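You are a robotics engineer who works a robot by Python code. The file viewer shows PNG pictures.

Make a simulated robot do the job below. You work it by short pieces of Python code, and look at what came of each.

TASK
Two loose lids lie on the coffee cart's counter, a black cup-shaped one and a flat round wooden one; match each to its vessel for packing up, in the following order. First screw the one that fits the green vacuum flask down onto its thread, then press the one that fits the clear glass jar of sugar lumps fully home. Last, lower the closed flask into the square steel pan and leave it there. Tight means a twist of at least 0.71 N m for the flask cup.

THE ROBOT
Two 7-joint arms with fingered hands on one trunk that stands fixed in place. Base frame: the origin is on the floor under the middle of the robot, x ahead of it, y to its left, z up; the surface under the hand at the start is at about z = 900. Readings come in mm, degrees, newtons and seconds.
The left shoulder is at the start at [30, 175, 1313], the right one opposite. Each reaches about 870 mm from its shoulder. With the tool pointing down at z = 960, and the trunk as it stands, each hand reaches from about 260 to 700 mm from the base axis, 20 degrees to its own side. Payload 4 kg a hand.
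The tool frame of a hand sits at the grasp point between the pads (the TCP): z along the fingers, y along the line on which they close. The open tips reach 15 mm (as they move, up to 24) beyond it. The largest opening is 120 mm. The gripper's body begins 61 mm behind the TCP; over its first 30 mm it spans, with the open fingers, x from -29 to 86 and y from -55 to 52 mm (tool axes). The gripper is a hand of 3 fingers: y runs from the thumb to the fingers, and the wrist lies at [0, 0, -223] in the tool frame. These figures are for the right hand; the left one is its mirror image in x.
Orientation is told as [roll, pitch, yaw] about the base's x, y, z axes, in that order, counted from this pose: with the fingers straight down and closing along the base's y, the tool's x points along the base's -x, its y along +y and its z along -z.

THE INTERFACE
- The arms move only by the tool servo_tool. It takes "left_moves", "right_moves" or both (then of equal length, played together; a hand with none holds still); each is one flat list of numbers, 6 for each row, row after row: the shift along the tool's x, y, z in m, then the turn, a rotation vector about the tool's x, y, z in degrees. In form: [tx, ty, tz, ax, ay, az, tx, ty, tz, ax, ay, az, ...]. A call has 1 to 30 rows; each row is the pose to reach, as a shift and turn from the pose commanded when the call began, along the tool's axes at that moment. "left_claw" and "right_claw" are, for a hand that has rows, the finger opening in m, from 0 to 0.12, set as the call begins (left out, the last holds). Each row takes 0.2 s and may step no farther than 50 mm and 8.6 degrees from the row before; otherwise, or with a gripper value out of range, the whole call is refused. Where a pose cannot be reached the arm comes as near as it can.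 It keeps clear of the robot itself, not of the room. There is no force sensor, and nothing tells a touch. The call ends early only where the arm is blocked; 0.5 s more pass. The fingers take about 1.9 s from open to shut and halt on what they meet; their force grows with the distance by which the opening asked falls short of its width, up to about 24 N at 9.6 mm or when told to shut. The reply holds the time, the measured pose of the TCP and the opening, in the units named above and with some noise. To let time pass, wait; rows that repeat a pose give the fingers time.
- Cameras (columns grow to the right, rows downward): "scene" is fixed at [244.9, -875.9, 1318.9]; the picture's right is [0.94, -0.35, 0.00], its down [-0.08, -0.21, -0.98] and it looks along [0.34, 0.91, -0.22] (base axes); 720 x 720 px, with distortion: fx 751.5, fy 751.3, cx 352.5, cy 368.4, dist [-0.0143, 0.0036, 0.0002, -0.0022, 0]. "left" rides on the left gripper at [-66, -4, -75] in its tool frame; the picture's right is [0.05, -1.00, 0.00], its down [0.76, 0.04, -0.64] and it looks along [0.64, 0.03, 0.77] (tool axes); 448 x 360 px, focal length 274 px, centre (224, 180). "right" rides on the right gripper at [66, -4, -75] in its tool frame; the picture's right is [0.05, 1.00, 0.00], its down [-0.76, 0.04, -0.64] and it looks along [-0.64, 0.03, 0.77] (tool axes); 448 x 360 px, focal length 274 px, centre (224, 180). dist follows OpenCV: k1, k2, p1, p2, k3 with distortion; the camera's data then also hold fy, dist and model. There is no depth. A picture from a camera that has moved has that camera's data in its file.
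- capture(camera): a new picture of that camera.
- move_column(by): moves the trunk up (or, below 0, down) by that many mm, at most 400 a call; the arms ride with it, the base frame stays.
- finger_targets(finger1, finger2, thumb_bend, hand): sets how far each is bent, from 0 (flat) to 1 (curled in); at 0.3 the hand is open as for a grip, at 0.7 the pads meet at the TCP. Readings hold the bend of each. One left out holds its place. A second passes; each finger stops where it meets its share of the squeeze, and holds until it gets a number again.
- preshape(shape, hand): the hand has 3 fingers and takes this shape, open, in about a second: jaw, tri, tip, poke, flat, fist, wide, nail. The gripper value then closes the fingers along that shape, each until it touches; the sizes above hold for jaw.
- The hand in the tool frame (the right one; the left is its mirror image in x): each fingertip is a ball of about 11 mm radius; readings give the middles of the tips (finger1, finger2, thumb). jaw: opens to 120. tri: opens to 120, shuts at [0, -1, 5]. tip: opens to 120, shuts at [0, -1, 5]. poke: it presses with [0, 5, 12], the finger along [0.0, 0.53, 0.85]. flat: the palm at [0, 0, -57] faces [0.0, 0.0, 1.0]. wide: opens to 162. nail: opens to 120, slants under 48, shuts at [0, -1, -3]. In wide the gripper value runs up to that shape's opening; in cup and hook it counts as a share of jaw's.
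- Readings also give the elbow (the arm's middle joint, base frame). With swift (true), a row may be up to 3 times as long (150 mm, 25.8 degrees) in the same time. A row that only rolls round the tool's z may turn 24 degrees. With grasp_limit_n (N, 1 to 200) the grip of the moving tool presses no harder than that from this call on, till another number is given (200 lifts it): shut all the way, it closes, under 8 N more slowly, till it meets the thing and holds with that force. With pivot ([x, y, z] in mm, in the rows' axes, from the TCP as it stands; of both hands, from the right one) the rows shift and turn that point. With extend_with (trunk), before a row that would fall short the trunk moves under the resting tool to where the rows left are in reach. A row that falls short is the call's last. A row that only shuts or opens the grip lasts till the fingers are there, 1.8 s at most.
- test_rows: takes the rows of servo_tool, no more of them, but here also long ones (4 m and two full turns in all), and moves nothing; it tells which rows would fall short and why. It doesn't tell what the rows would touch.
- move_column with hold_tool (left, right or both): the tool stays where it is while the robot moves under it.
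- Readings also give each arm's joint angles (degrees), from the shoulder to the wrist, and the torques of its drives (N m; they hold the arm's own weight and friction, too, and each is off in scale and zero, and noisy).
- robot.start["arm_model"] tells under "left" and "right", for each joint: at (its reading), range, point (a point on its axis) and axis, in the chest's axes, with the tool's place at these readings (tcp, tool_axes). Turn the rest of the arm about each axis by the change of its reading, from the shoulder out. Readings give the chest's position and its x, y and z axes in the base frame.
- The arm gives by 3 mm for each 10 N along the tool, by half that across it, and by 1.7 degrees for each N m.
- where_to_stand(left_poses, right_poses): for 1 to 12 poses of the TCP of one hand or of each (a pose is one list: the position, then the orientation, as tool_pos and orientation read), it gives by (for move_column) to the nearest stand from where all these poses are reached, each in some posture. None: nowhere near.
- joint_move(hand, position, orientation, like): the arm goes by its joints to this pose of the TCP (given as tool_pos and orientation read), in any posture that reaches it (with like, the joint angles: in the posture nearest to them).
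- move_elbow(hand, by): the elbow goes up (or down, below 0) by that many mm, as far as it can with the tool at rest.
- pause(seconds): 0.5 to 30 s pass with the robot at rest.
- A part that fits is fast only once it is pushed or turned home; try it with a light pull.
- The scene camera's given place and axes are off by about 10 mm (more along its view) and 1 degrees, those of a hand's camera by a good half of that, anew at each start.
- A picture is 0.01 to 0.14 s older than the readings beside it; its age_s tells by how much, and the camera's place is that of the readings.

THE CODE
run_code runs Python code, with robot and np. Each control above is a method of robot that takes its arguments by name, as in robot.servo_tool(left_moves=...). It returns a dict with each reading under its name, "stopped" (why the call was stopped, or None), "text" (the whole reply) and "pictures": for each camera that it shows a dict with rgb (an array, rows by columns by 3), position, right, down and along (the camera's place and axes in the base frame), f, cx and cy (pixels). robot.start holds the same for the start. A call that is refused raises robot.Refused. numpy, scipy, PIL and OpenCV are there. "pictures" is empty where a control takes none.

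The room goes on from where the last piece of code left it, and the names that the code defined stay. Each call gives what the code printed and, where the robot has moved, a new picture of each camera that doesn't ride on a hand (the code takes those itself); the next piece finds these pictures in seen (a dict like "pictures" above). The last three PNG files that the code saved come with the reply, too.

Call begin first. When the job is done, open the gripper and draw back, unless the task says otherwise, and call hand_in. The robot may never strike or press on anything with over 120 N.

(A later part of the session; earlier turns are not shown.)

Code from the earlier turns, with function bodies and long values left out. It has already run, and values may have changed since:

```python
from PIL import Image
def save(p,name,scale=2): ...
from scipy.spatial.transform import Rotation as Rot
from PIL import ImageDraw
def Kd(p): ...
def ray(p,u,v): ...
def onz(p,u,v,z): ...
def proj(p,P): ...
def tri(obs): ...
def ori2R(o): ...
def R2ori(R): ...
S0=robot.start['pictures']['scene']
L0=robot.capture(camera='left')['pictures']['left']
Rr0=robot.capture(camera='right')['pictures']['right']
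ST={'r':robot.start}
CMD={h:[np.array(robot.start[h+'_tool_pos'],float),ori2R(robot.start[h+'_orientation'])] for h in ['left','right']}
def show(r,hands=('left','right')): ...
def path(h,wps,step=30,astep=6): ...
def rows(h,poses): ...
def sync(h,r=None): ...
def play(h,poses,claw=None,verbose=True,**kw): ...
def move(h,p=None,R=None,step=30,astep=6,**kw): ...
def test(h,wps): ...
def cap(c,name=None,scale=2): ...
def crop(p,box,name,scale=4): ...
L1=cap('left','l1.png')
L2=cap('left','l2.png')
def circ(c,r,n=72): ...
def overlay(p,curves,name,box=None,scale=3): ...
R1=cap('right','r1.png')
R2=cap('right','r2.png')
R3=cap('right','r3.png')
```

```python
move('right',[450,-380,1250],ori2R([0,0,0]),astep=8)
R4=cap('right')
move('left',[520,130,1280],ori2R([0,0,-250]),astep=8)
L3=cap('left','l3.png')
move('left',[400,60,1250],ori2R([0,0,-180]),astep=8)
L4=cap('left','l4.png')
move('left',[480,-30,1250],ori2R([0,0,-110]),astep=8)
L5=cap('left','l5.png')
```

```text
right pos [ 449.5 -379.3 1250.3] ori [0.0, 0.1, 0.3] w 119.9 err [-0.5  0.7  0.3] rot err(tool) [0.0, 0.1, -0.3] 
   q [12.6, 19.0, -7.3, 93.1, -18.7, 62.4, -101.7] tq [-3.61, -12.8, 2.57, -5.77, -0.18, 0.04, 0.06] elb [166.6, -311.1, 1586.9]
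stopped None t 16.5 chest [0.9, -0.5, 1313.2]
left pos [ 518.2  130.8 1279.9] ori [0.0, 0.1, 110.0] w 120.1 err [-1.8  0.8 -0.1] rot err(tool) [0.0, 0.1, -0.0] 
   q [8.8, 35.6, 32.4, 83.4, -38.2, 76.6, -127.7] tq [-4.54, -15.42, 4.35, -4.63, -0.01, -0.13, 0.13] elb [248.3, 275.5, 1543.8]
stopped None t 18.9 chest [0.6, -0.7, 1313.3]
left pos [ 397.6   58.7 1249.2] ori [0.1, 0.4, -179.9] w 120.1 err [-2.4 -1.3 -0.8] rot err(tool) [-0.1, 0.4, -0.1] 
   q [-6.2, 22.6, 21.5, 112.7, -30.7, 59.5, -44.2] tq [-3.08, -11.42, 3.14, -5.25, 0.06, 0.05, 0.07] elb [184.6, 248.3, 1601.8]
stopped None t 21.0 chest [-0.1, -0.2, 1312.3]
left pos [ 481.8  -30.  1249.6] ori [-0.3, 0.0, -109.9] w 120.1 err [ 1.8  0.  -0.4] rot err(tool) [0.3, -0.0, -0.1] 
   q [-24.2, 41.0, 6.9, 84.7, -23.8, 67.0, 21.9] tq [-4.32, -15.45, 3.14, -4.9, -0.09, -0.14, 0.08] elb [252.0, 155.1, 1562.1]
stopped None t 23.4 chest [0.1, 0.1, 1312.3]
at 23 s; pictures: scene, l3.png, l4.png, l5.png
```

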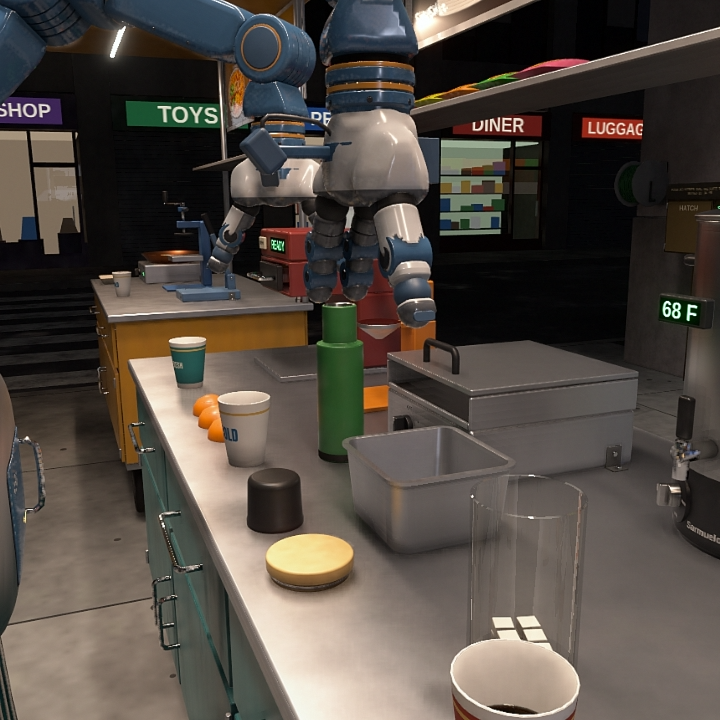

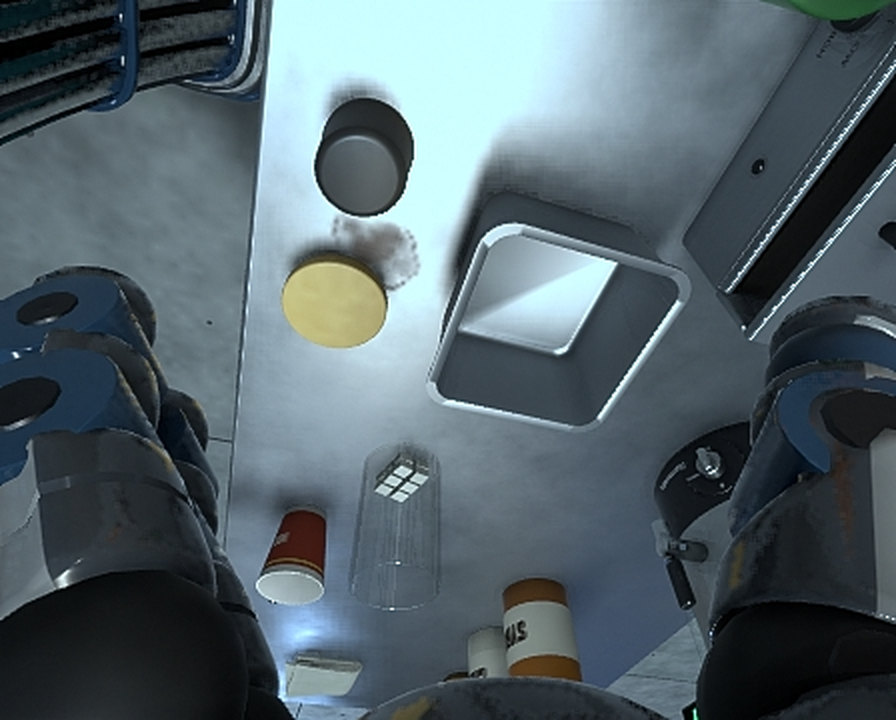

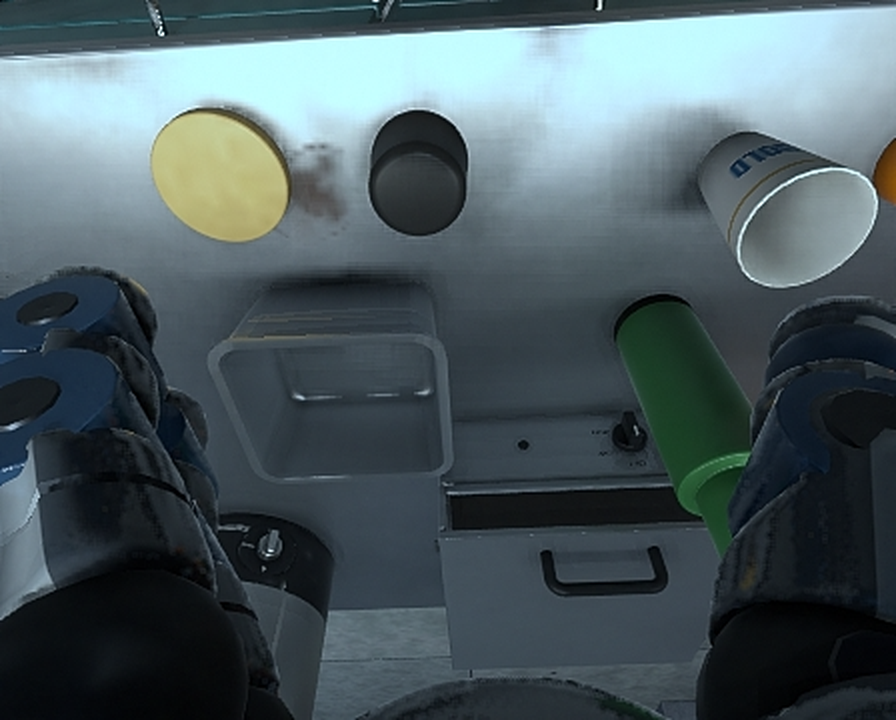

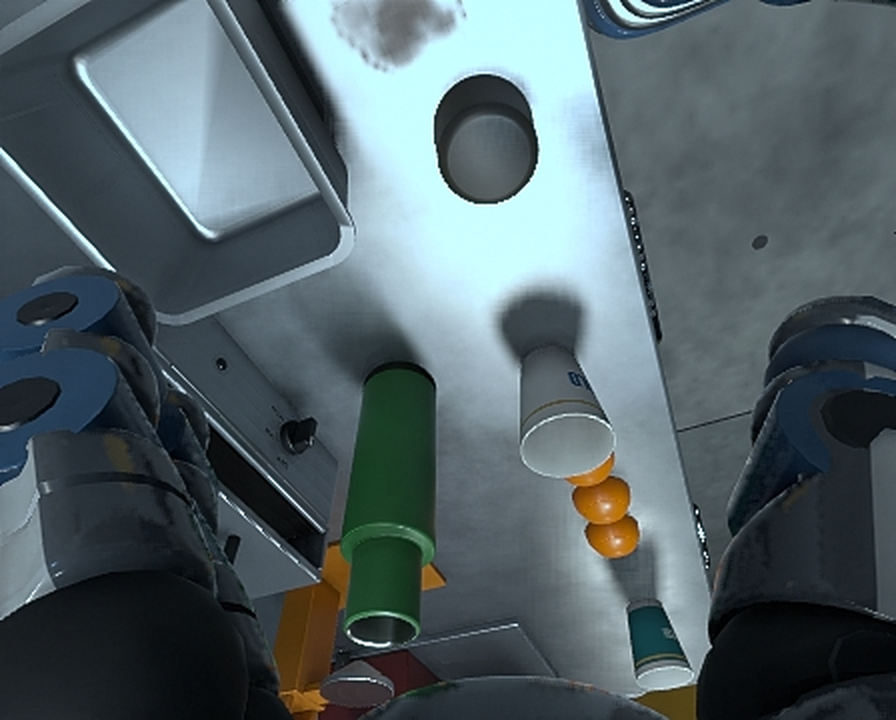

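```python
from scipy.optimize import least_squares
from scipy.spatial import ConvexHull
from scipy.ndimage import map_coordinates, gaussian_filter
CAL={'left':np.zeros(6),'right':np.zeros(6),'scene':np.zeros(6)}
def corr(p,c,cal=None):
    e=(CAL if cal is None else cal)[c]
    A=np.stack([p['right'],p['down'],p['along']],1).astype(float)
    U,_,Vt=np.linalg.svd(A);A=U@Vt
    q=dict(p); q['position']=np.array(p['position'])+A@e[:3]
    B=A@Rot.from_rotvec(np.radians(e[3:6])).as_matrix()
    q['right'],q['down'],q['along']=B.T
    return q
def fproj(p,P):
    P=np.atleast_2d(P)-p['position']; z=P@p['along']
    x=P@p['right']/z;y=P@p['down']/z
    if 'dist' in p:
        k1,k2,p1,p2,k3=p['dist']; r2=x*x+y*y; f=1+k1*r2+k2*r2*r2
        x,y=x*f+2*p1*x*y+p2*(r2+2*x*x),y*f+p1*(r2+2*y*y)+2*p2*x*y
    return np.stack([p['f']*x+p['cx'],p.get('fy',p['f'])*y+p['cy']],1)
def solid(xy,prof,n=48): return np.vstack([circ([xy[0],xy[1],z],r,n)[:-1] for z,r in prof])
def models(m):
    z0=m['z0']
    cup=[(z0,m['cr0']),(z0+7,m['cr0']),(m['cz']-6,m['cr1']),(m['cz']-2,m['cr1']-1.8),(m['cz'],m['cr1']-6)]
    lid=[(m['lz0'],m['lr']-1),(m['lz0']+1,m['lr']),(m['lz']-2,m['lr']),(m['lz'],m['lr']-2)]
    body=[(z0,m['fr']-2),(z0+2,m['fr']),(m['fs'],m['fr'])]
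    neck=[(m['fs'],m['nr']),(m['fz']-1.5,m['nr']),(m['fz'],m['nr']-1.5)]
    return dict(cup=solid((m['cx'],m['cy']),cup),lid=solid((m['lx'],m['ly']),lid),body=solid((m['fx'],m['fy']),body),neck=solid((m['fx'],m['fy']),neck))
M=dict(z0=900,cx=476,cy=36,cz=965,cr0=35,cr1=32,lx=476,ly=-112,lz0=910,lz=927,lr=48,fx=643,fy=247,fr=37,fs=1098,nr=28,fz=1160)
def hullpts(uv,sp=3):
    h=uv[ConvexHull(uv).vertices]; h2=np.vstack([h,h[:1]]); s=np.r_[0,np.cumsum(np.linalg.norm(np.diff(h2,axis=0),axis=1))]
    t=np.arange(0,s[-1],sp); f=lambda t:np.stack([np.interp(t%s[-1],s,h2[:,0]),np.interp(t%s[-1],s,h2[:,1])],1)
    P=f(t);T=f(t+1)-f(t-1);N=np.stack([T[:,1],-T[:,0]],1);N/=np.linalg.norm(N,axis=1)[:,None]
    N*=np.sign(((P-h.mean(0))*N).sum(1))[:,None]
    return P,N
def chan(p,kind):
    a=p['rgb'].astype(float)
    if kind=='cup': return -np.log(a.mean(2)+10)*60
    if kind=='lid': return (a[...,0]+a[...,1]-2*a[...,2])/(a.sum(2)+30)*300
    return (2*a[...,1]-a[...,0]-a[...,2])/(a.sum(2)+30)*200
def edges(img,P,N,w,thr=3):
    s=np.arange(-w,w+.01,.25); X=P[:,None]+N[:,None]*s[None,:,None]
    v=map_coordinates(gaussian_filter(img,0.6),[X[...,1],X[...,0]],order=1,mode='nearest')
    g=-(v[:,4:]-v[:,:-4]); ss=s[2:-2]; i=g.argmax(1); gm=g.max(1)
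    wt=np.clip(g-0.6*gm[:,None],0,None)*(np.abs(ss[None]-ss[i][:,None])<1.6); sm=(wt*ss).sum(1)/(wt.sum(1)+1e-9)
    Q=P+N*sm[:,None]
    ok=(gm>thr)&(i>0)&(i<len(ss)-1)&(Q[:,0]>2)&(Q[:,1]>2)&(Q[:,0]<img.shape[1]-3)&(Q[:,1]<img.shape[0]-3)
    return Q[ok],N[ok]
def inside(uv,P,mar=2):
    e=ConvexHull(uv).equations; return (P@e[:,:2].T+e[:,2]).max(1)<mar
V=[(S0,'scene',['cup','lid','body','neck']),(L0,'left',['cup','lid']),(L1,'left',['body','neck']),(L2,'left',['cup','lid','body','neck']),(L3,'left',['cup','lid']),(L4,'left',['cup','lid','body']),(L5,'left',['cup','body','neck']),(R1,'right',['cup','lid','body']),(R2,'right',['cup','lid','body'])]
def fingermask(c,P):
    if c=='scene': return np.zeros(len(P),bool)
    u,v=P.T
    if c=='left': return ((u<115)&(v>128))|((u>350)&(v>145))|(v>335)
    return ((u<115)&(v>120))|((u>340)&(v>105))|(v>315)
def collect(w):
    mod=models(M);E=[]
    for i,(p,c,objs) in enumerate(V):
        q=corr(p,c)
        for o in objs:
            P,N=hullpts(fproj(q,mod[o]))
            k=~fingermask(c,P)
            if o=='body': k&=~inside(fproj(q,mod['neck']),P,4)
            if o=='neck': k&=~inside(fproj(q,mod['body']),P,4)
            if o in('body','neck'):
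                low=fproj(q,solid((M['fx'],M['fy']),[(900,M['fr']),(915,M['fr'])])); 
                kk=inside(low,P,3)
                Qb,Nb=edges(chan(p,'cup'),P[k&kk],N[k&kk],w) if (k&kk).any() else (np.zeros((0,2)),)*2
                k&=~kk
                if c!='scene' and len(Qb): E.append((i,o,Qb,Nb))
            Q,N=edges(chan(p,o),P[k],N[k],w)
            if len(Q): E.append((i,o,Q,N))
    return E
keys=list(M)
def unpack(x):
    m=dict(zip(keys,x[:len(keys)])); y=x[len(keys):]
    return m,{'left':y[:6],'right':y[6:12],'scene':y[12:18]},y[18:].reshape(-1,6)
PTS=[]
def res(x,E):
    m,cal,dv=unpack(x);mod=models(m);r=[]
    qs=[corr(corr(p,c,cal),'d',{'d':dv[i]}) for i,(p,c,_) in enumerate(V)]
    for i,o,Q,N in E:
        uv=fproj(qs[i],mod[o]); r.append(((Q*N).sum(1)-(N@uv.T).max(1))/1.0)
    r+= [cal['left']/[4,4,4,.5,.5,.5],cal['right']/[4,4,4,.5,.5,.5],cal['scene']/[7,7,12,.8,.8,.8],(dv/[.3,.3,.3,.04,.04,.04]).ravel(),[(m['z0']-900)/5]]
    return np.concatenate(r)
x=np.r_[[M[k] for k in keys],np.zeros(18+6*len(V))]
for w in [9,6,4,3]:
    E=collect(w)
    s=least_squares(res,x,args=(E,),loss='soft_l1',f_scale=1.0,max_nfev=25); x=s.x
    M,CAL,DV=unpack(x); print(w,s.cost,np.median(np.abs(s.fun)))
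print({k:round(v,1) for k,v in M.items()}); print({k:np.round(v,2).tolist() for k,v in CAL.items()})
def drawE(idx,name):
    ims=[]
    for i in idx:
        p,c,_=V[i]; im=Image.fromarray(p['rgb']); 
        box=(200,280,648,640) if c=='scene' else (0,0,448,360)
        im=im.crop(box).resize((896,720),Image.BICUBIC); d=ImageDraw.Draw(im)
        for o,P in models(M).items():
            if ((P-p['position'])@p['along']).min()<10: continue
            for u,v in (hullpts(fproj(corr(p,c),P))[0]+.5-box[:2])*2: d.point([u,v,u+1,v,u,v+1,u+1,v+1],fill=(255,0,0))
        ims.append(np.array(im))
    Image.fromarray(np.vstack([np.hstack(ims[:2]),np.hstack(ims[2:])])).save(name)
drawE([0,3,5,8],'a.png')
```

```text
9 279.06537517081046 0.3512459456450614
6 230.64037259084358 0.28441591689462853
4 208.3448867321161 0.2739020822521461
3 180.6247179090367 0.2688557895439061
{'z0': np.float64(901.9), 'cx': np.float64(479.4), 'cy': np.float64(33.5), 'cz': np.float64(967.8), 'cr0': np.float64(36.9), 'cr1': np.float64(33.2), 'lx': np.float64(479.6), 'ly': np.float64(-116.0), 'lz0': np.float64(908.6), 'lz': np.float64(927.5), 'lr': np.float64(49.1), 'fx': np.float64(650.7), 'fy': np.float64(245.3), 'fr': np.float64(36.5), 'fs': np.float64(1095.8), 'nr': np.float64(27.3), 'fz': np.float64(1153.5)}
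{'left': [-6.29, -2.03, -6.16, 0.23, 0.72, 0.28], 'right': [-7.09, 4.87, -0.49, 0.01, 0.53, -0.11], 'scene': [-3.41, 15.45, 2.35, 0.95, 0.62, 0.36]}
at 23 s; pictures: a.png
```

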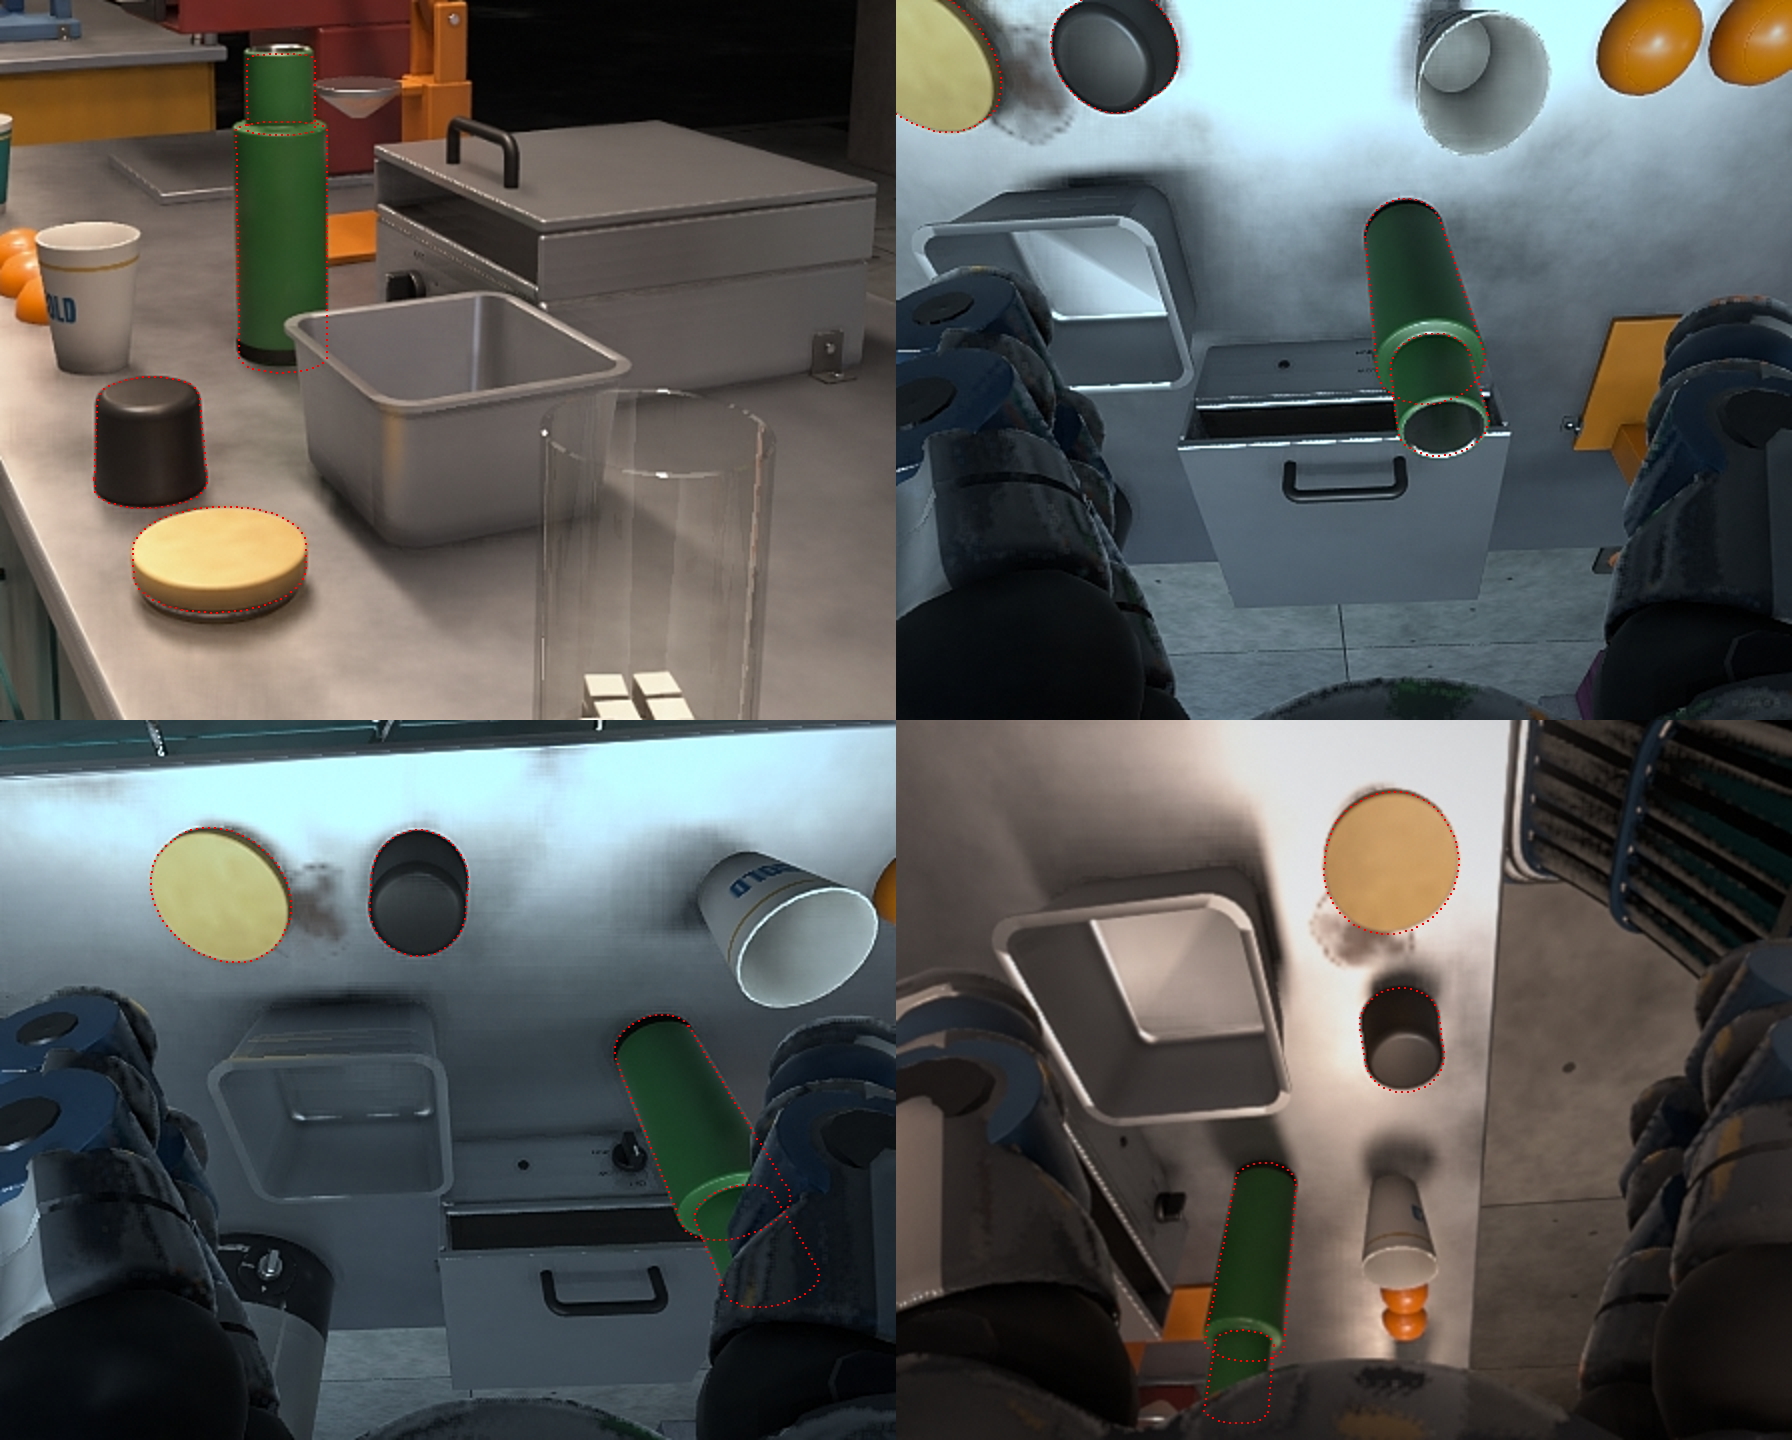

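```python
move('right',[400,-330,1250],ori2R([0,0,30]),verbose=False)
move('left',[479.4,33.5,1150],ori2R([0,0,-180]),astep=8,claw=105)
move('left',[479.4,33.5,1020],None,step=20)
L6=cap('left')
overlay(corr(L6,'left'),list(models(M).values()),'a.png',scale=2)
print(ST['r']['left_fingertips'])
```

```text
left pos [ 479.8   32.  1148.6] ori [0.0, 0.1, 179.8] w 104.2 err [ 0.4 -1.5 -1.4] rot err(tool) [-0.0, 0.1, 0.2] 
   q [-5.2, 44.3, 19.1, 98.0, -40.7, 54.5, -41.7] tq [-5.32, -15.45, 3.65, -4.46, 0.13, 0.01, 0.18] elb [285.6, 218.3, 1527.2]
stopped None t 27.1 chest [1.2, 0.0, 1314.2]
left pos [ 478.9   33.4 1019.6] ori [0.0, 0.0, -180.0] w 104.2 err [-0.5 -0.1 -0.4] rot err(tool) [0.0, 0.0, -0.0] 
   q [-5.4, 58.2, 11.1, 97.7, -49.0, 40.0, -35.9] tq [-5.69, -16.92, 3.81, -3.03, -0.03, -0.09, 0.18] elb [331.8, 189.7, 1462.3]
stopped None t 29.0 chest [1.1, 0.0, 1314.2]
[[-14.7, 62.8, 4.9], [15.3, 63.1, 4.8], [-0.7, -63.3, 3.5]]
at 29 s; pictures: scene, a.png
```

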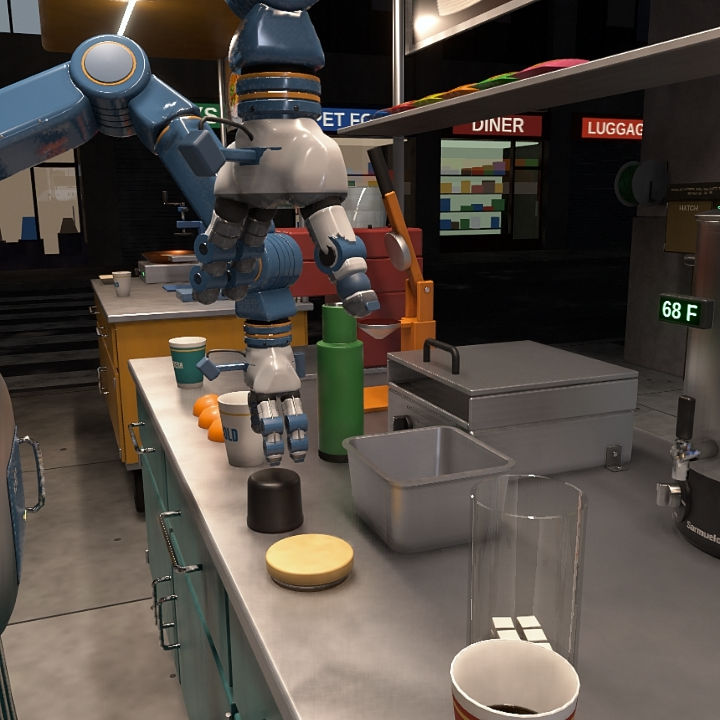

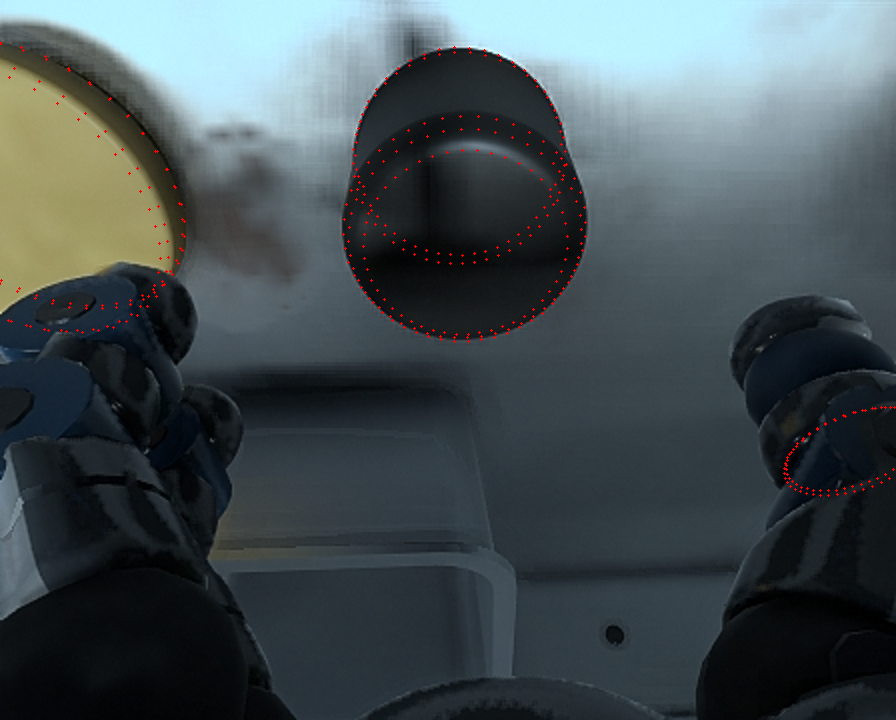

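```python
def hold(h,n=1,claw=None,**kw): return play(h,[(CMD[h][0].copy(),CMD[h][1].copy())]*n,claw=claw,**kw)
def tips(h,r=None):
    r=r or ST['r']; R=ori2R(r[h+'_orientation']); return np.array(r[h+'_tool_pos'])+np.array(r[h+'_fingertips'])@R.T
def ball(p,c,r=11):
    d=c-p['position']; d/=np.linalg.norm(d); a=np.cross(d,[0.1,0.2,1]);a/=np.linalg.norm(a);b=np.cross(d,a)
    t=np.linspace(0,2*np.pi,30)[:,None]; return c+r*(np.cos(t)*a+np.sin(t)*b)
q=corr(L6,'left'); overlay(q,[ball(q,t) for t in tips('left')],'b.png',scale=2)
move('left',[479.6,33.5,948],None,step=15,claw=95)
hold('left',8,claw=0,grasp_limit_n=8)
print(ST['r']['left_fingertips'],ST['r']['left_bend'])
hold('left',4,claw=0,grasp_limit_n=200)
print(ST['r']['left_fingertips'],ST['r']['left_bend'])
L7=cap('left')
overlay(corr(L7,'left'),[models(M)['cup']],'a.png',scale=2)
```

```text
left pos [482.8  33.6 949.1] ori [0.1, 0.0, 180.0] w 94.3 err [3.2 0.1 1.1] rot err(tool) [-0.1, -0.0, 0.0] 
   q [-5.2, 67.7, 7.1, 92.8, -52.3, 34.2, -34.3] tq [-5.8, -17.55, 3.27, -2.51, -0.07, -0.1, 0.18] elb [349.6, 174.0, 1413.5]
stopped None t 30.5 chest [1.3, 0.1, 1314.2]
left pos [482.7  33.5 949.1] ori [0.1, 0.0, 180.0] w 65.2 err [3.1 0.  1.1] rot err(tool) [-0.1, -0.0, 0.0] 
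   q [-5.2, 67.7, 7.1, 92.8, -52.3, 34.2, -34.3] tq [-5.86, -17.32, 3.36, -2.84, -0.01, -0.02, 0.06] elb [349.8, 173.6, 1414.7]
stopped None t 33.2 chest [1.4, 0.1, 1314.2]
[[-14.6, 44.0, 5.3], [15.2, 43.9, 4.0], [-1.1, -44.7, 3.5]] [0.48, 0.48, 0.48]
left pos [482.7  33.5 949.1] ori [0.1, 0.0, 180.0] w 63.8 err [3.1 0.  1.1] rot err(tool) [-0.1, -0.0, 0.0] 
   q [-5.2, 67.7, 7.1, 92.8, -52.3, 34.2, -34.3] tq [-6.04, -17.24, 3.56, -3.29, -0.04, -0.02, 0.11] elb [349.8, 173.6, 1414.7]
stopped None t 34.1 chest [1.4, 0.1, 1314.2]
[[-14.9, 42.8, 5.2], [14.8, 41.6, 4.7], [-0.1, -44.2, 3.2]] [0.48, 0.49, 0.48]
at 34 s; pictures: scene, b.png, a.png
```

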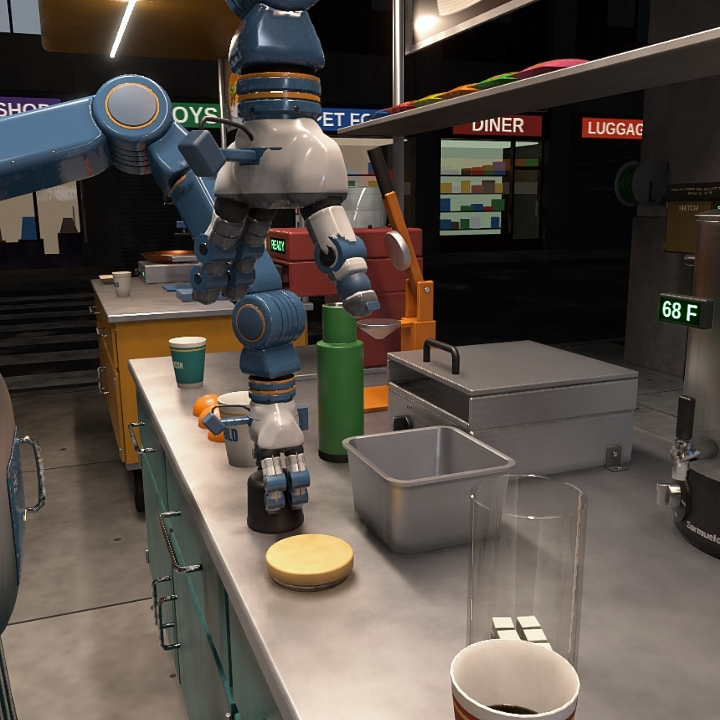

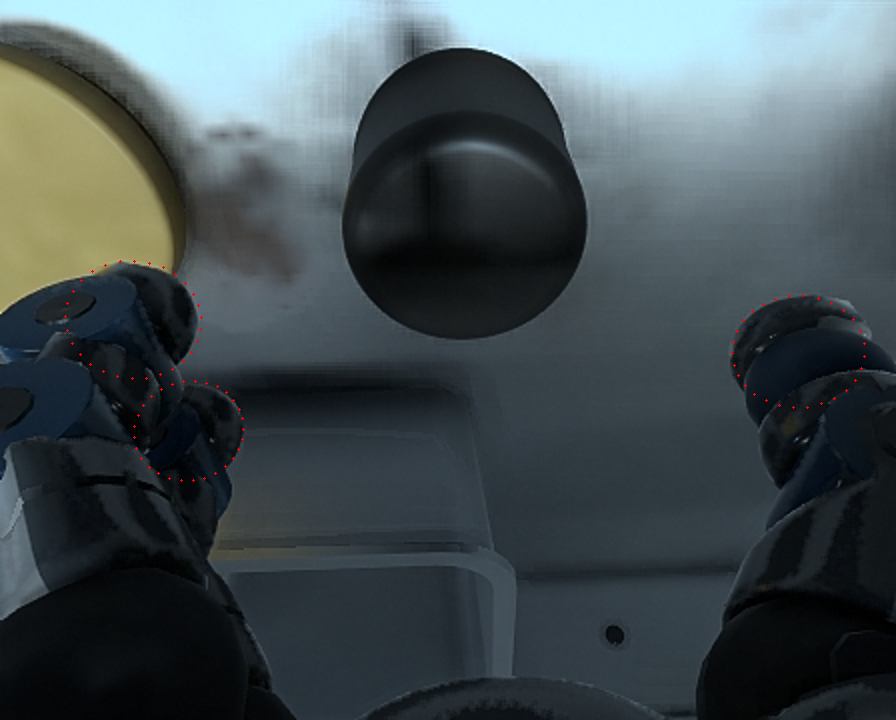

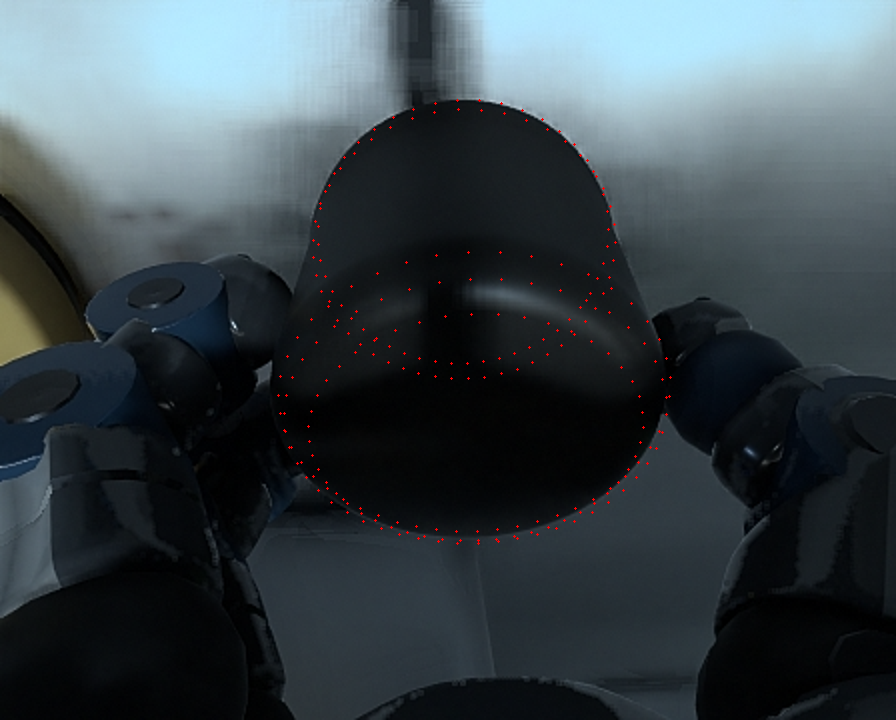

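```python
def meas(h,r=None):
    r=r or ST['r']; return np.array(r[h+'_tool_pos'],float),ori2R(r[h+'_orientation'])
def fine(h,p,R=None,tol=0.5,n=4,verbose=True):
    p=np.array(p,float)
    R=CMD[h][1].copy() if R is None else R
    for i in range(n):
        pm,Rm=meas(h)
        if np.linalg.norm(p-pm)<tol and Rot.from_matrix(Rm.T@R).magnitude()<np.radians(0.3): break
        CMD[h]=[pm,Rm]
        r=move(h,p,R,step=15,verbose=False)
        if verbose: print(' fine',np.array(r[h+'_tool_pos'])-p,r[h+'_orientation'])
        if r['stopped']: break
    CMD[h]=[p.copy(),R.copy()]
hold('left',4,claw=85)
fine('left',[480,33.5,946])
hold('left',6,claw=0,grasp_limit_n=8)
hold('left',4,claw=0,grasp_limit_n=200)
print(ST['r']['left_fingertips'],ST['r']['left_bend'])
L7=cap('left')
overlay(corr(L7,'left'),[models(M)['cup']],'a.png',scale=2)
```

```text
left pos [482.7  33.5 949.2] ori [0.1, 0.0, 180.0] w 84.4 err [3.1 0.  1.2] rot err(tool) [-0.1, -0.0, 0.0] 
   q [-5.2, 67.7, 7.1, 92.8, -52.3, 34.2, -34.3] tq [-5.47, -16.97, 3.96, -2.59, 0.04, 0.02, 0.12] elb [349.8, 173.6, 1414.7]
stopped None t 36.1 chest [1.3, 0.1, 1314.2]
 fine [ 0.  -1.6 -1.6] [0.1, 0.0, 180.0]
 fine [-1.7  1.2  0.4] [0.0, 0.1, -180.1]
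 fine [-1.7  0.6  1.2] [-0.1, 0.1, 180.1]
 fine [ 0.2  0.4 -0.9] [-0.1, -0.4, 180.0]
left pos [480.1  33.9 945. ] ori [-0.1, -0.4, 180.0] w 65.8 err [ 0.1  0.4 -1. ] rot err(tool) [0.1, -0.4, 0.0] 
   q [-5.2, 68.4, 7.1, 92.3, -52.1, 34.5, -34.5] tq [-5.78, -17.42, 3.27, -2.96, 0.03, 0.01, 0.11] elb [351.4, 175.2, 1409.7]
stopped None t 40.7 chest [1.4, 0.1, 1314.2]
left pos [480.1  33.9 945. ] ori [-0.1, -0.4, 180.0] w 64.1 err [ 0.1  0.4 -1. ] rot err(tool) [0.1, -0.4, 0.0] 
   q [-5.2, 68.4, 7.1, 92.3, -52.1, 34.5, -34.5] tq [-5.69, -17.36, 3.59, -2.9, -0.01, 0.01, 0.1] elb [351.4, 175.2, 1409.7]
stopped None t 41.6 chest [1.4, 0.1, 1314.2]
[[-15.2, 44.2, 4.9], [16.2, 44.2, 5.0], [-0.1, -44.6, 3.8]] [0.48, 0.49, 0.49]
at 42 s; pictures: scene, a.png
```

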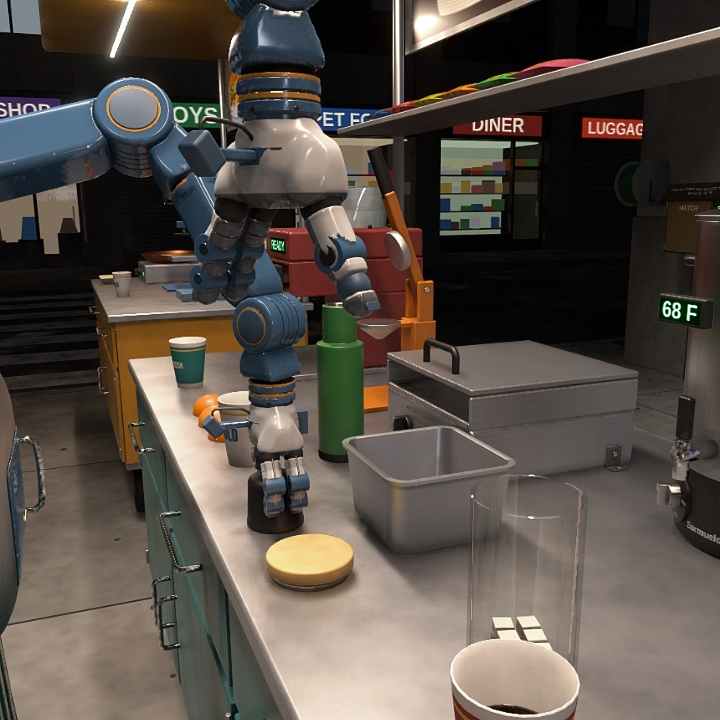

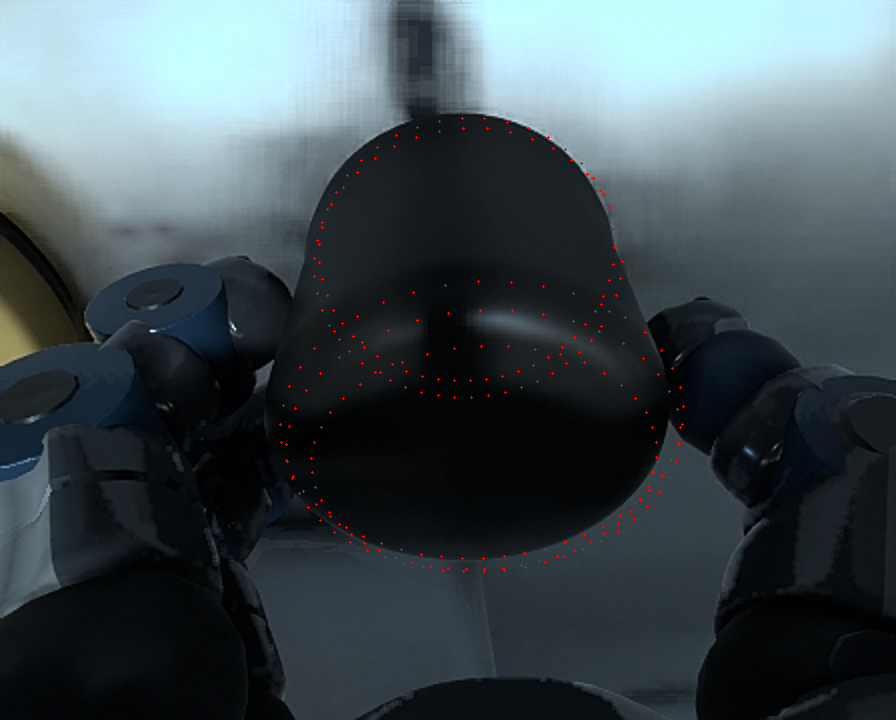

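```python
CMD['left']=[np.array([480.3,33.3,944.8]),ori2R([0,0,180])]
move('left',[480.3,33.3,1000],None,step=10)
L8=cap('left','a.png')
move('left',[480,33,1220],None)
move('left',[440,330,1260],ori2R([0,0,-90]))
print(ST['r']['left_fingertips'])
c_=lambda p,c:corr(p,c)
s0=c_(S0,'scene');l1,l2,l3,l4,l5=[c_(p,'left') for p in (L1,L2,L3,L4,L5)];r0,r1,r2,r3,r4=[c_(p,'right') for p in (Rr0,R1,R2,R3,R4)]
print('paper top',tri([(s0,244,399),(l1,210,102),(l2,294,41),(l4,403,113),(l5,283.5,222),(r2,252,273)]))
print('knob',tri([(l1,63,65),(l4,316,214),(l5,152,217),(r2,140,242)]))
print('grill top corner',tri([(s0,470,392),(l2,141.5,223),(l3,375,170),(r1,243,289)]))
print('pan FL',tri([(s0,344,442),(l3,244,114),(l4,221,168),(r2,195,195),(r1,305,221)]))
print('pan FR',tri([(s0,398,485),(l3,214,197),(l4,106,172),(r2,170,91),(r1,231,178)]))
print('pan BR',tri([(s0,514,463),(l3,295,213),(l4,130,238),(r2,50,102),(r1,180,231)]))
print('pan BL',tri([(s0,447,426.5),(l3,344,139),(l4,224,237),(r2,101,199),(r1,250,263)]))
print('edge',onz(l4,100,24,902),onz(l4,400,6,902),onz(l1,272,100,902))
print('red cup',tri([(s0,515,680),(r3,133,203),(l3,145,293)]))
```

```text
left pos [480.7  34.7 999.6] ori [-0.2, -0.4, 180.0] w 63.3 err [ 0.4  1.4 -0.4] rot err(tool) [0.2, -0.4, 0.0] 
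   q [-5.4, 60.9, 9.8, 96.1, -49.2, 38.8, -36.3] tq [-5.15, -16.39, 3.93, -3.75, 0.06, 0.04, 0.05] elb [334.5, 188.2, 1452.4]
stopped None t 43.2 chest [1.3, 0.0, 1314.2]
left pos [ 480.4   32.5 1220.8] ori [-0.1, -0.4, 179.9] w 63.3 err [ 0.4 -0.5  0.8] rot err(tool) [0.1, -0.4, 0.1] 
   q [-6.2, 38.7, 22.0, 93.5, -35.5, 64.5, -45.5] tq [-4.92, -14.7, 3.87, -5.37, -0.05, -0.02, 0.14] elb [260.4, 221.4, 1550.7]
stopped None t 45.3 chest [0.4, -0.4, 1312.5]
left pos [ 441.1  329.4 1260.9] ori [0.0, 0.2, -89.9] w 63.3 err [ 1.1 -0.6  0.9] rot err(tool) [0.0, 0.2, -0.1] 
   q [11.4, 15.7, -0.4, 99.4, -22.5, 62.4, -1.6] tq [-4.13, -12.92, 2.55, -5.39, -0.09, -0.09, 0.17] elb [149.5, 305.0, 1596.6]
stopped None t 48.9 chest [0.4, -0.6, 1312.5]
[[-15.9, 43.4, 5.0], [16.3, 41.7, 4.8], [0.0, -43.1, 3.6]]
paper top (array([ 498.2,  282.4, 1007.5]), [array([-0.6,  1.5]), array([0.7, 1.5]), array([-1.6,  1.1]), array([-1.5,  0.8]), array([0.2, 0.3]), array([0.1, 0.7])])
knob (array([746.4, 229.7, 944.4]), [array([-3. ,  0.4]), array([-0.9, -1.8]), array([ 1. , -1.3]), array([-0.2,  1.8])])
grill top corner (array([ 769.7,   32.8, 1051. ]), [array([0.3, 1.1]), array([-0.7, -0.3]), array([-0.4, -1. ]), array([0.1, 1.8])])
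pan FL (array([ 579.3,   40.5, 1000.5]), [array([-0.9, -1.4]), array([ 4.1, -1.3]), array([-3.3,  1.1]), array([ 0.2, -1.3]), array([ 2.6, -1.3])])
pan FR (array([ 578.7, -131.2,  997.4]), [array([-3.3, -0.4]), array([ 0.7, -0.9]), array([-0.1,  0.8]), array([1.1, 1. ]), array([-3.2, -0.2])])
pan BR (array([ 736.2, -134. ,  999.1]), [array([-0.4,  4. ]), array([-1.6,  1.6]), array([1.2, 0. ]), array([-0.5,  2.4]), array([-0.4,  1.1])])
pan BL (array([ 739.6,   38.9, 1000.2]), [array([1.6, 2.2]), array([2. , 2.2]), array([-1.8, -1.2]), array([-0.1,  2.3]), array([ 2.5, -0.6])])
edge [ 395.6 -109.3  902. ] [395.1 295.8 902. ] [383.2 329.4 902. ]
red cup (array([ 499.4, -501.8, 1001.8]), [array([ 0.3, -1. ]), array([-1.1,  0.7]), array([ 0.6, -0.8])])
at 49 s; pictures: scene, a.png
```

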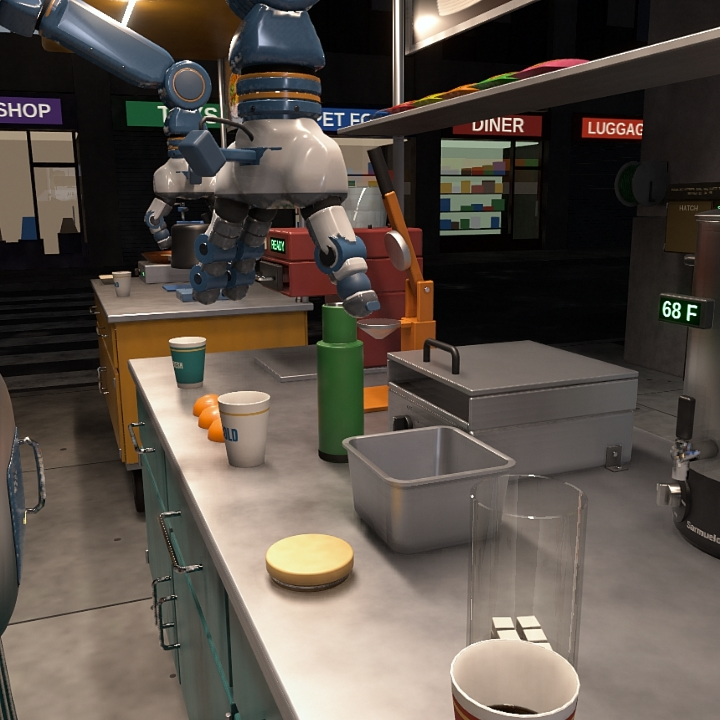

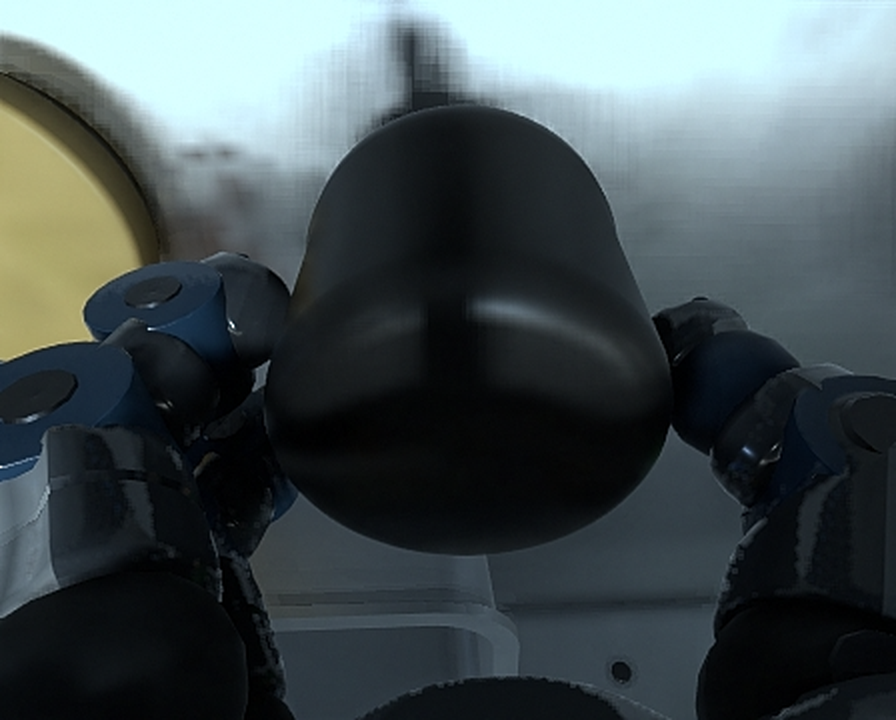

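```python
def Rside(th,ph=0):
    t,f=np.radians([th,ph]); z=np.array([np.cos(t)*np.cos(f),np.sin(t)*np.cos(f),-np.sin(f)]); x=np.array([np.cos(t)*np.sin(f),np.sin(t)*np.sin(f),np.cos(f)])
    return np.stack([x,np.cross(z,x),z],1)
AM=robot.start['arm_model']
def fk(h,q,chest=None):
    m=AM[h]; R=np.eye(3);t=np.zeros(3);pts=[]
    for i in range(7):
        p=R@np.array(m['point'][i])+t; a=R@np.array(m['axis'][i]); pts.append(p)
        Q=Rot.from_rotvec(a*np.radians(q[i]-m['at'][i])).as_matrix(); R=Q@R; t=Q@(t-p)+p
    c=np.array(ST['r']['chest position'] if chest is None else chest)
    return R@np.array(m['tcp'])+t+c,R@np.array(m['tool_axes']).T,np.array(pts)+c
def ik(h,p,R,q0,chest=None):
    lo,hi=np.array(AM[h]['range']).T
    def f(q):
        a,b,_=fk(h,q,chest); return np.r_[a-p,Rot.from_matrix(b.T@R).as_rotvec()*300,(q-q0)*0.02]
    s=least_squares(f,np.clip(q0,lo+1,hi-1),bounds=(lo,hi)); return s.x,np.linalg.norm(s.fun[:6])
print(fk('right',ST['r']['right_joint angles'])[0],ST['r']['right_tool_pos'])
F=np.array([650.7,245.3,1000]); d=Rside(35)[:,2]
wps=[([450,-200,1250],ori2R([0,0,-60])),([470,-120,1250],ori2R([0,0,-145])),([520,20,1200],Rside(35,45)),(F-d*130+[0,0,100],Rside(35,0)),(F-d*130,Rside(35)),(F+d*5,Rside(35))]
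test('right',wps)
q=np.array(ST['r']['right_joint angles'])
for p,R in wps:
    q,e=ik('right',np.array(p,float),R,q); print(q,round(e,1),'elbow',fk('right',q)[2][3],'wrist',fk('right',q)[2][5])
```

```text
[ 399.2 -328.6 1250.1] [398.4, -327.9, 1248.9]
every row is in reach
right fingertips at the last pose, as now bent (base frame): [[699.0, 195.0, 1016.0], [699.0, 195.0, 986.0], [616.0, 310.0, 1001.0]]
[-15.6  20.3 -13.9 104.3 -18.   58.2 -17.6] 0.0 elbow [ 174.9 -248.8 1605.3] wrist [ 450.  -200.  1472.6]
[-37.6  30.2 -32.2  98.8  -5.   58.2  66.4] 0.0 elbow [ 194.9 -172.2 1603.9] wrist [ 470.1 -120.  1472.6]
[-24.5  32.3  -8.3 120.9  -7.2  -9.4  74.9] 0.0 elbow [ 221.1 -188.8 1587.1] wrist [ 391.1  -70.2 1357.5]
[-22.   78.1  -0.3 104.1 -11.3 -80.8  73.2] 0.0 elbow [ 338.6  -69.8 1387.1] wrist [ 361.9   43.1 1100.1]
[-19.1  94.2  -2.7  89.4 -14.4 -82.8  75.1] 0.0 elbow [ 341.5  -55.  1292.7] wrist [ 361.9   43.1 1000.1]
[-21.7 107.8  -1.2  45.9 -14.1 -53.2  80.8] 0.0 elbow [ 314.4  -23.3 1223.7] wrist [ 472.4  120.5 1000.1]
at 49 s; pictures: scene
```

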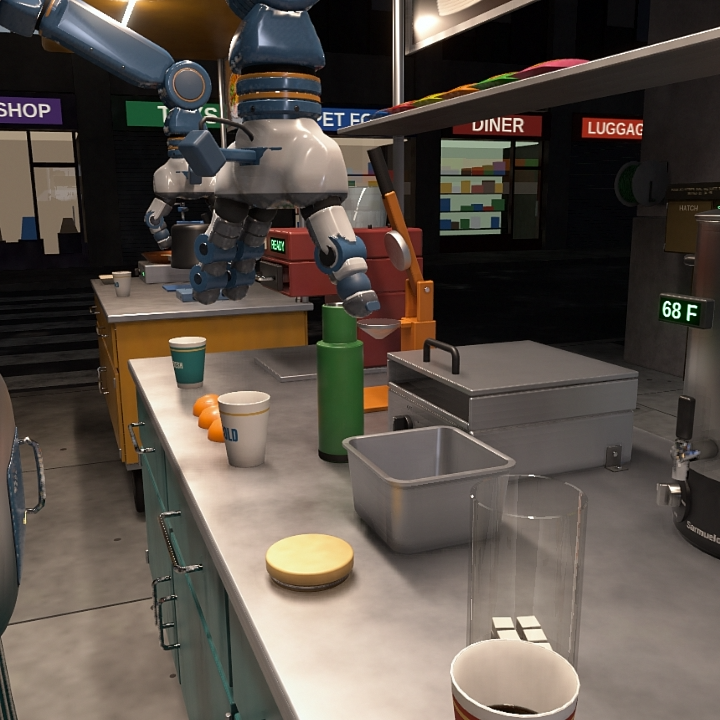

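```python
F=np.array([650.7,245.3,1050]); RS=Rside(38); d=RS[:,2]
wps=[([450,-200,1250],ori2R([0,0,-60])),([470,-120,1250],ori2R([0,0,-142])),([500,20,1200],Rside(38,45))]
play('right',path('right',wps,35,8))
R5=cap('right','a.png')
move('right',F-d*140+[0,0,70],RS,astep=6)
R6=cap('right')
overlay(corr(R6,'right'),[models(M)['body'],models(M)['neck']],'b.png',scale=2)
```

```text
right pos [ 500.8   20.  1200. ] ori [0.4, 44.7, -142.1] w 119.9 err [0.8 0.  0. ] rot err(tool) [-0.47, -0.3, 0.07] 
   q [-18.7, 29.9, -1.4, 124.6, 1.8, -10.1, 61.6] tq [-3.55, -11.52, 3.25, -4.49, -0.16, -0.84, 0.0] elb [214.8, -208.3, 1586.8]
stopped None t 55.6 chest [0.5, -0.1, 1312.5]
right pos [ 538.8  160.  1120.6] ori [34.0, 89.8, -108.1] w 119.9 err [-1.6  0.9  0.6] rot err(tool) [-0.1, -0.17, -0.11] 
   q [-10.1, 74.2, 10.1, 108.7, -20.8, -76.5, 63.6] tq [-4.8, -17.32, 4.85, -2.08, -0.48, -0.9, -0.09] elb [354.9, -131.0, 1388.0]
stopped None t 57.7 chest [0.7, -0.5, 1314.9]
at 58 s; pictures: scene, a.png, b.png
```

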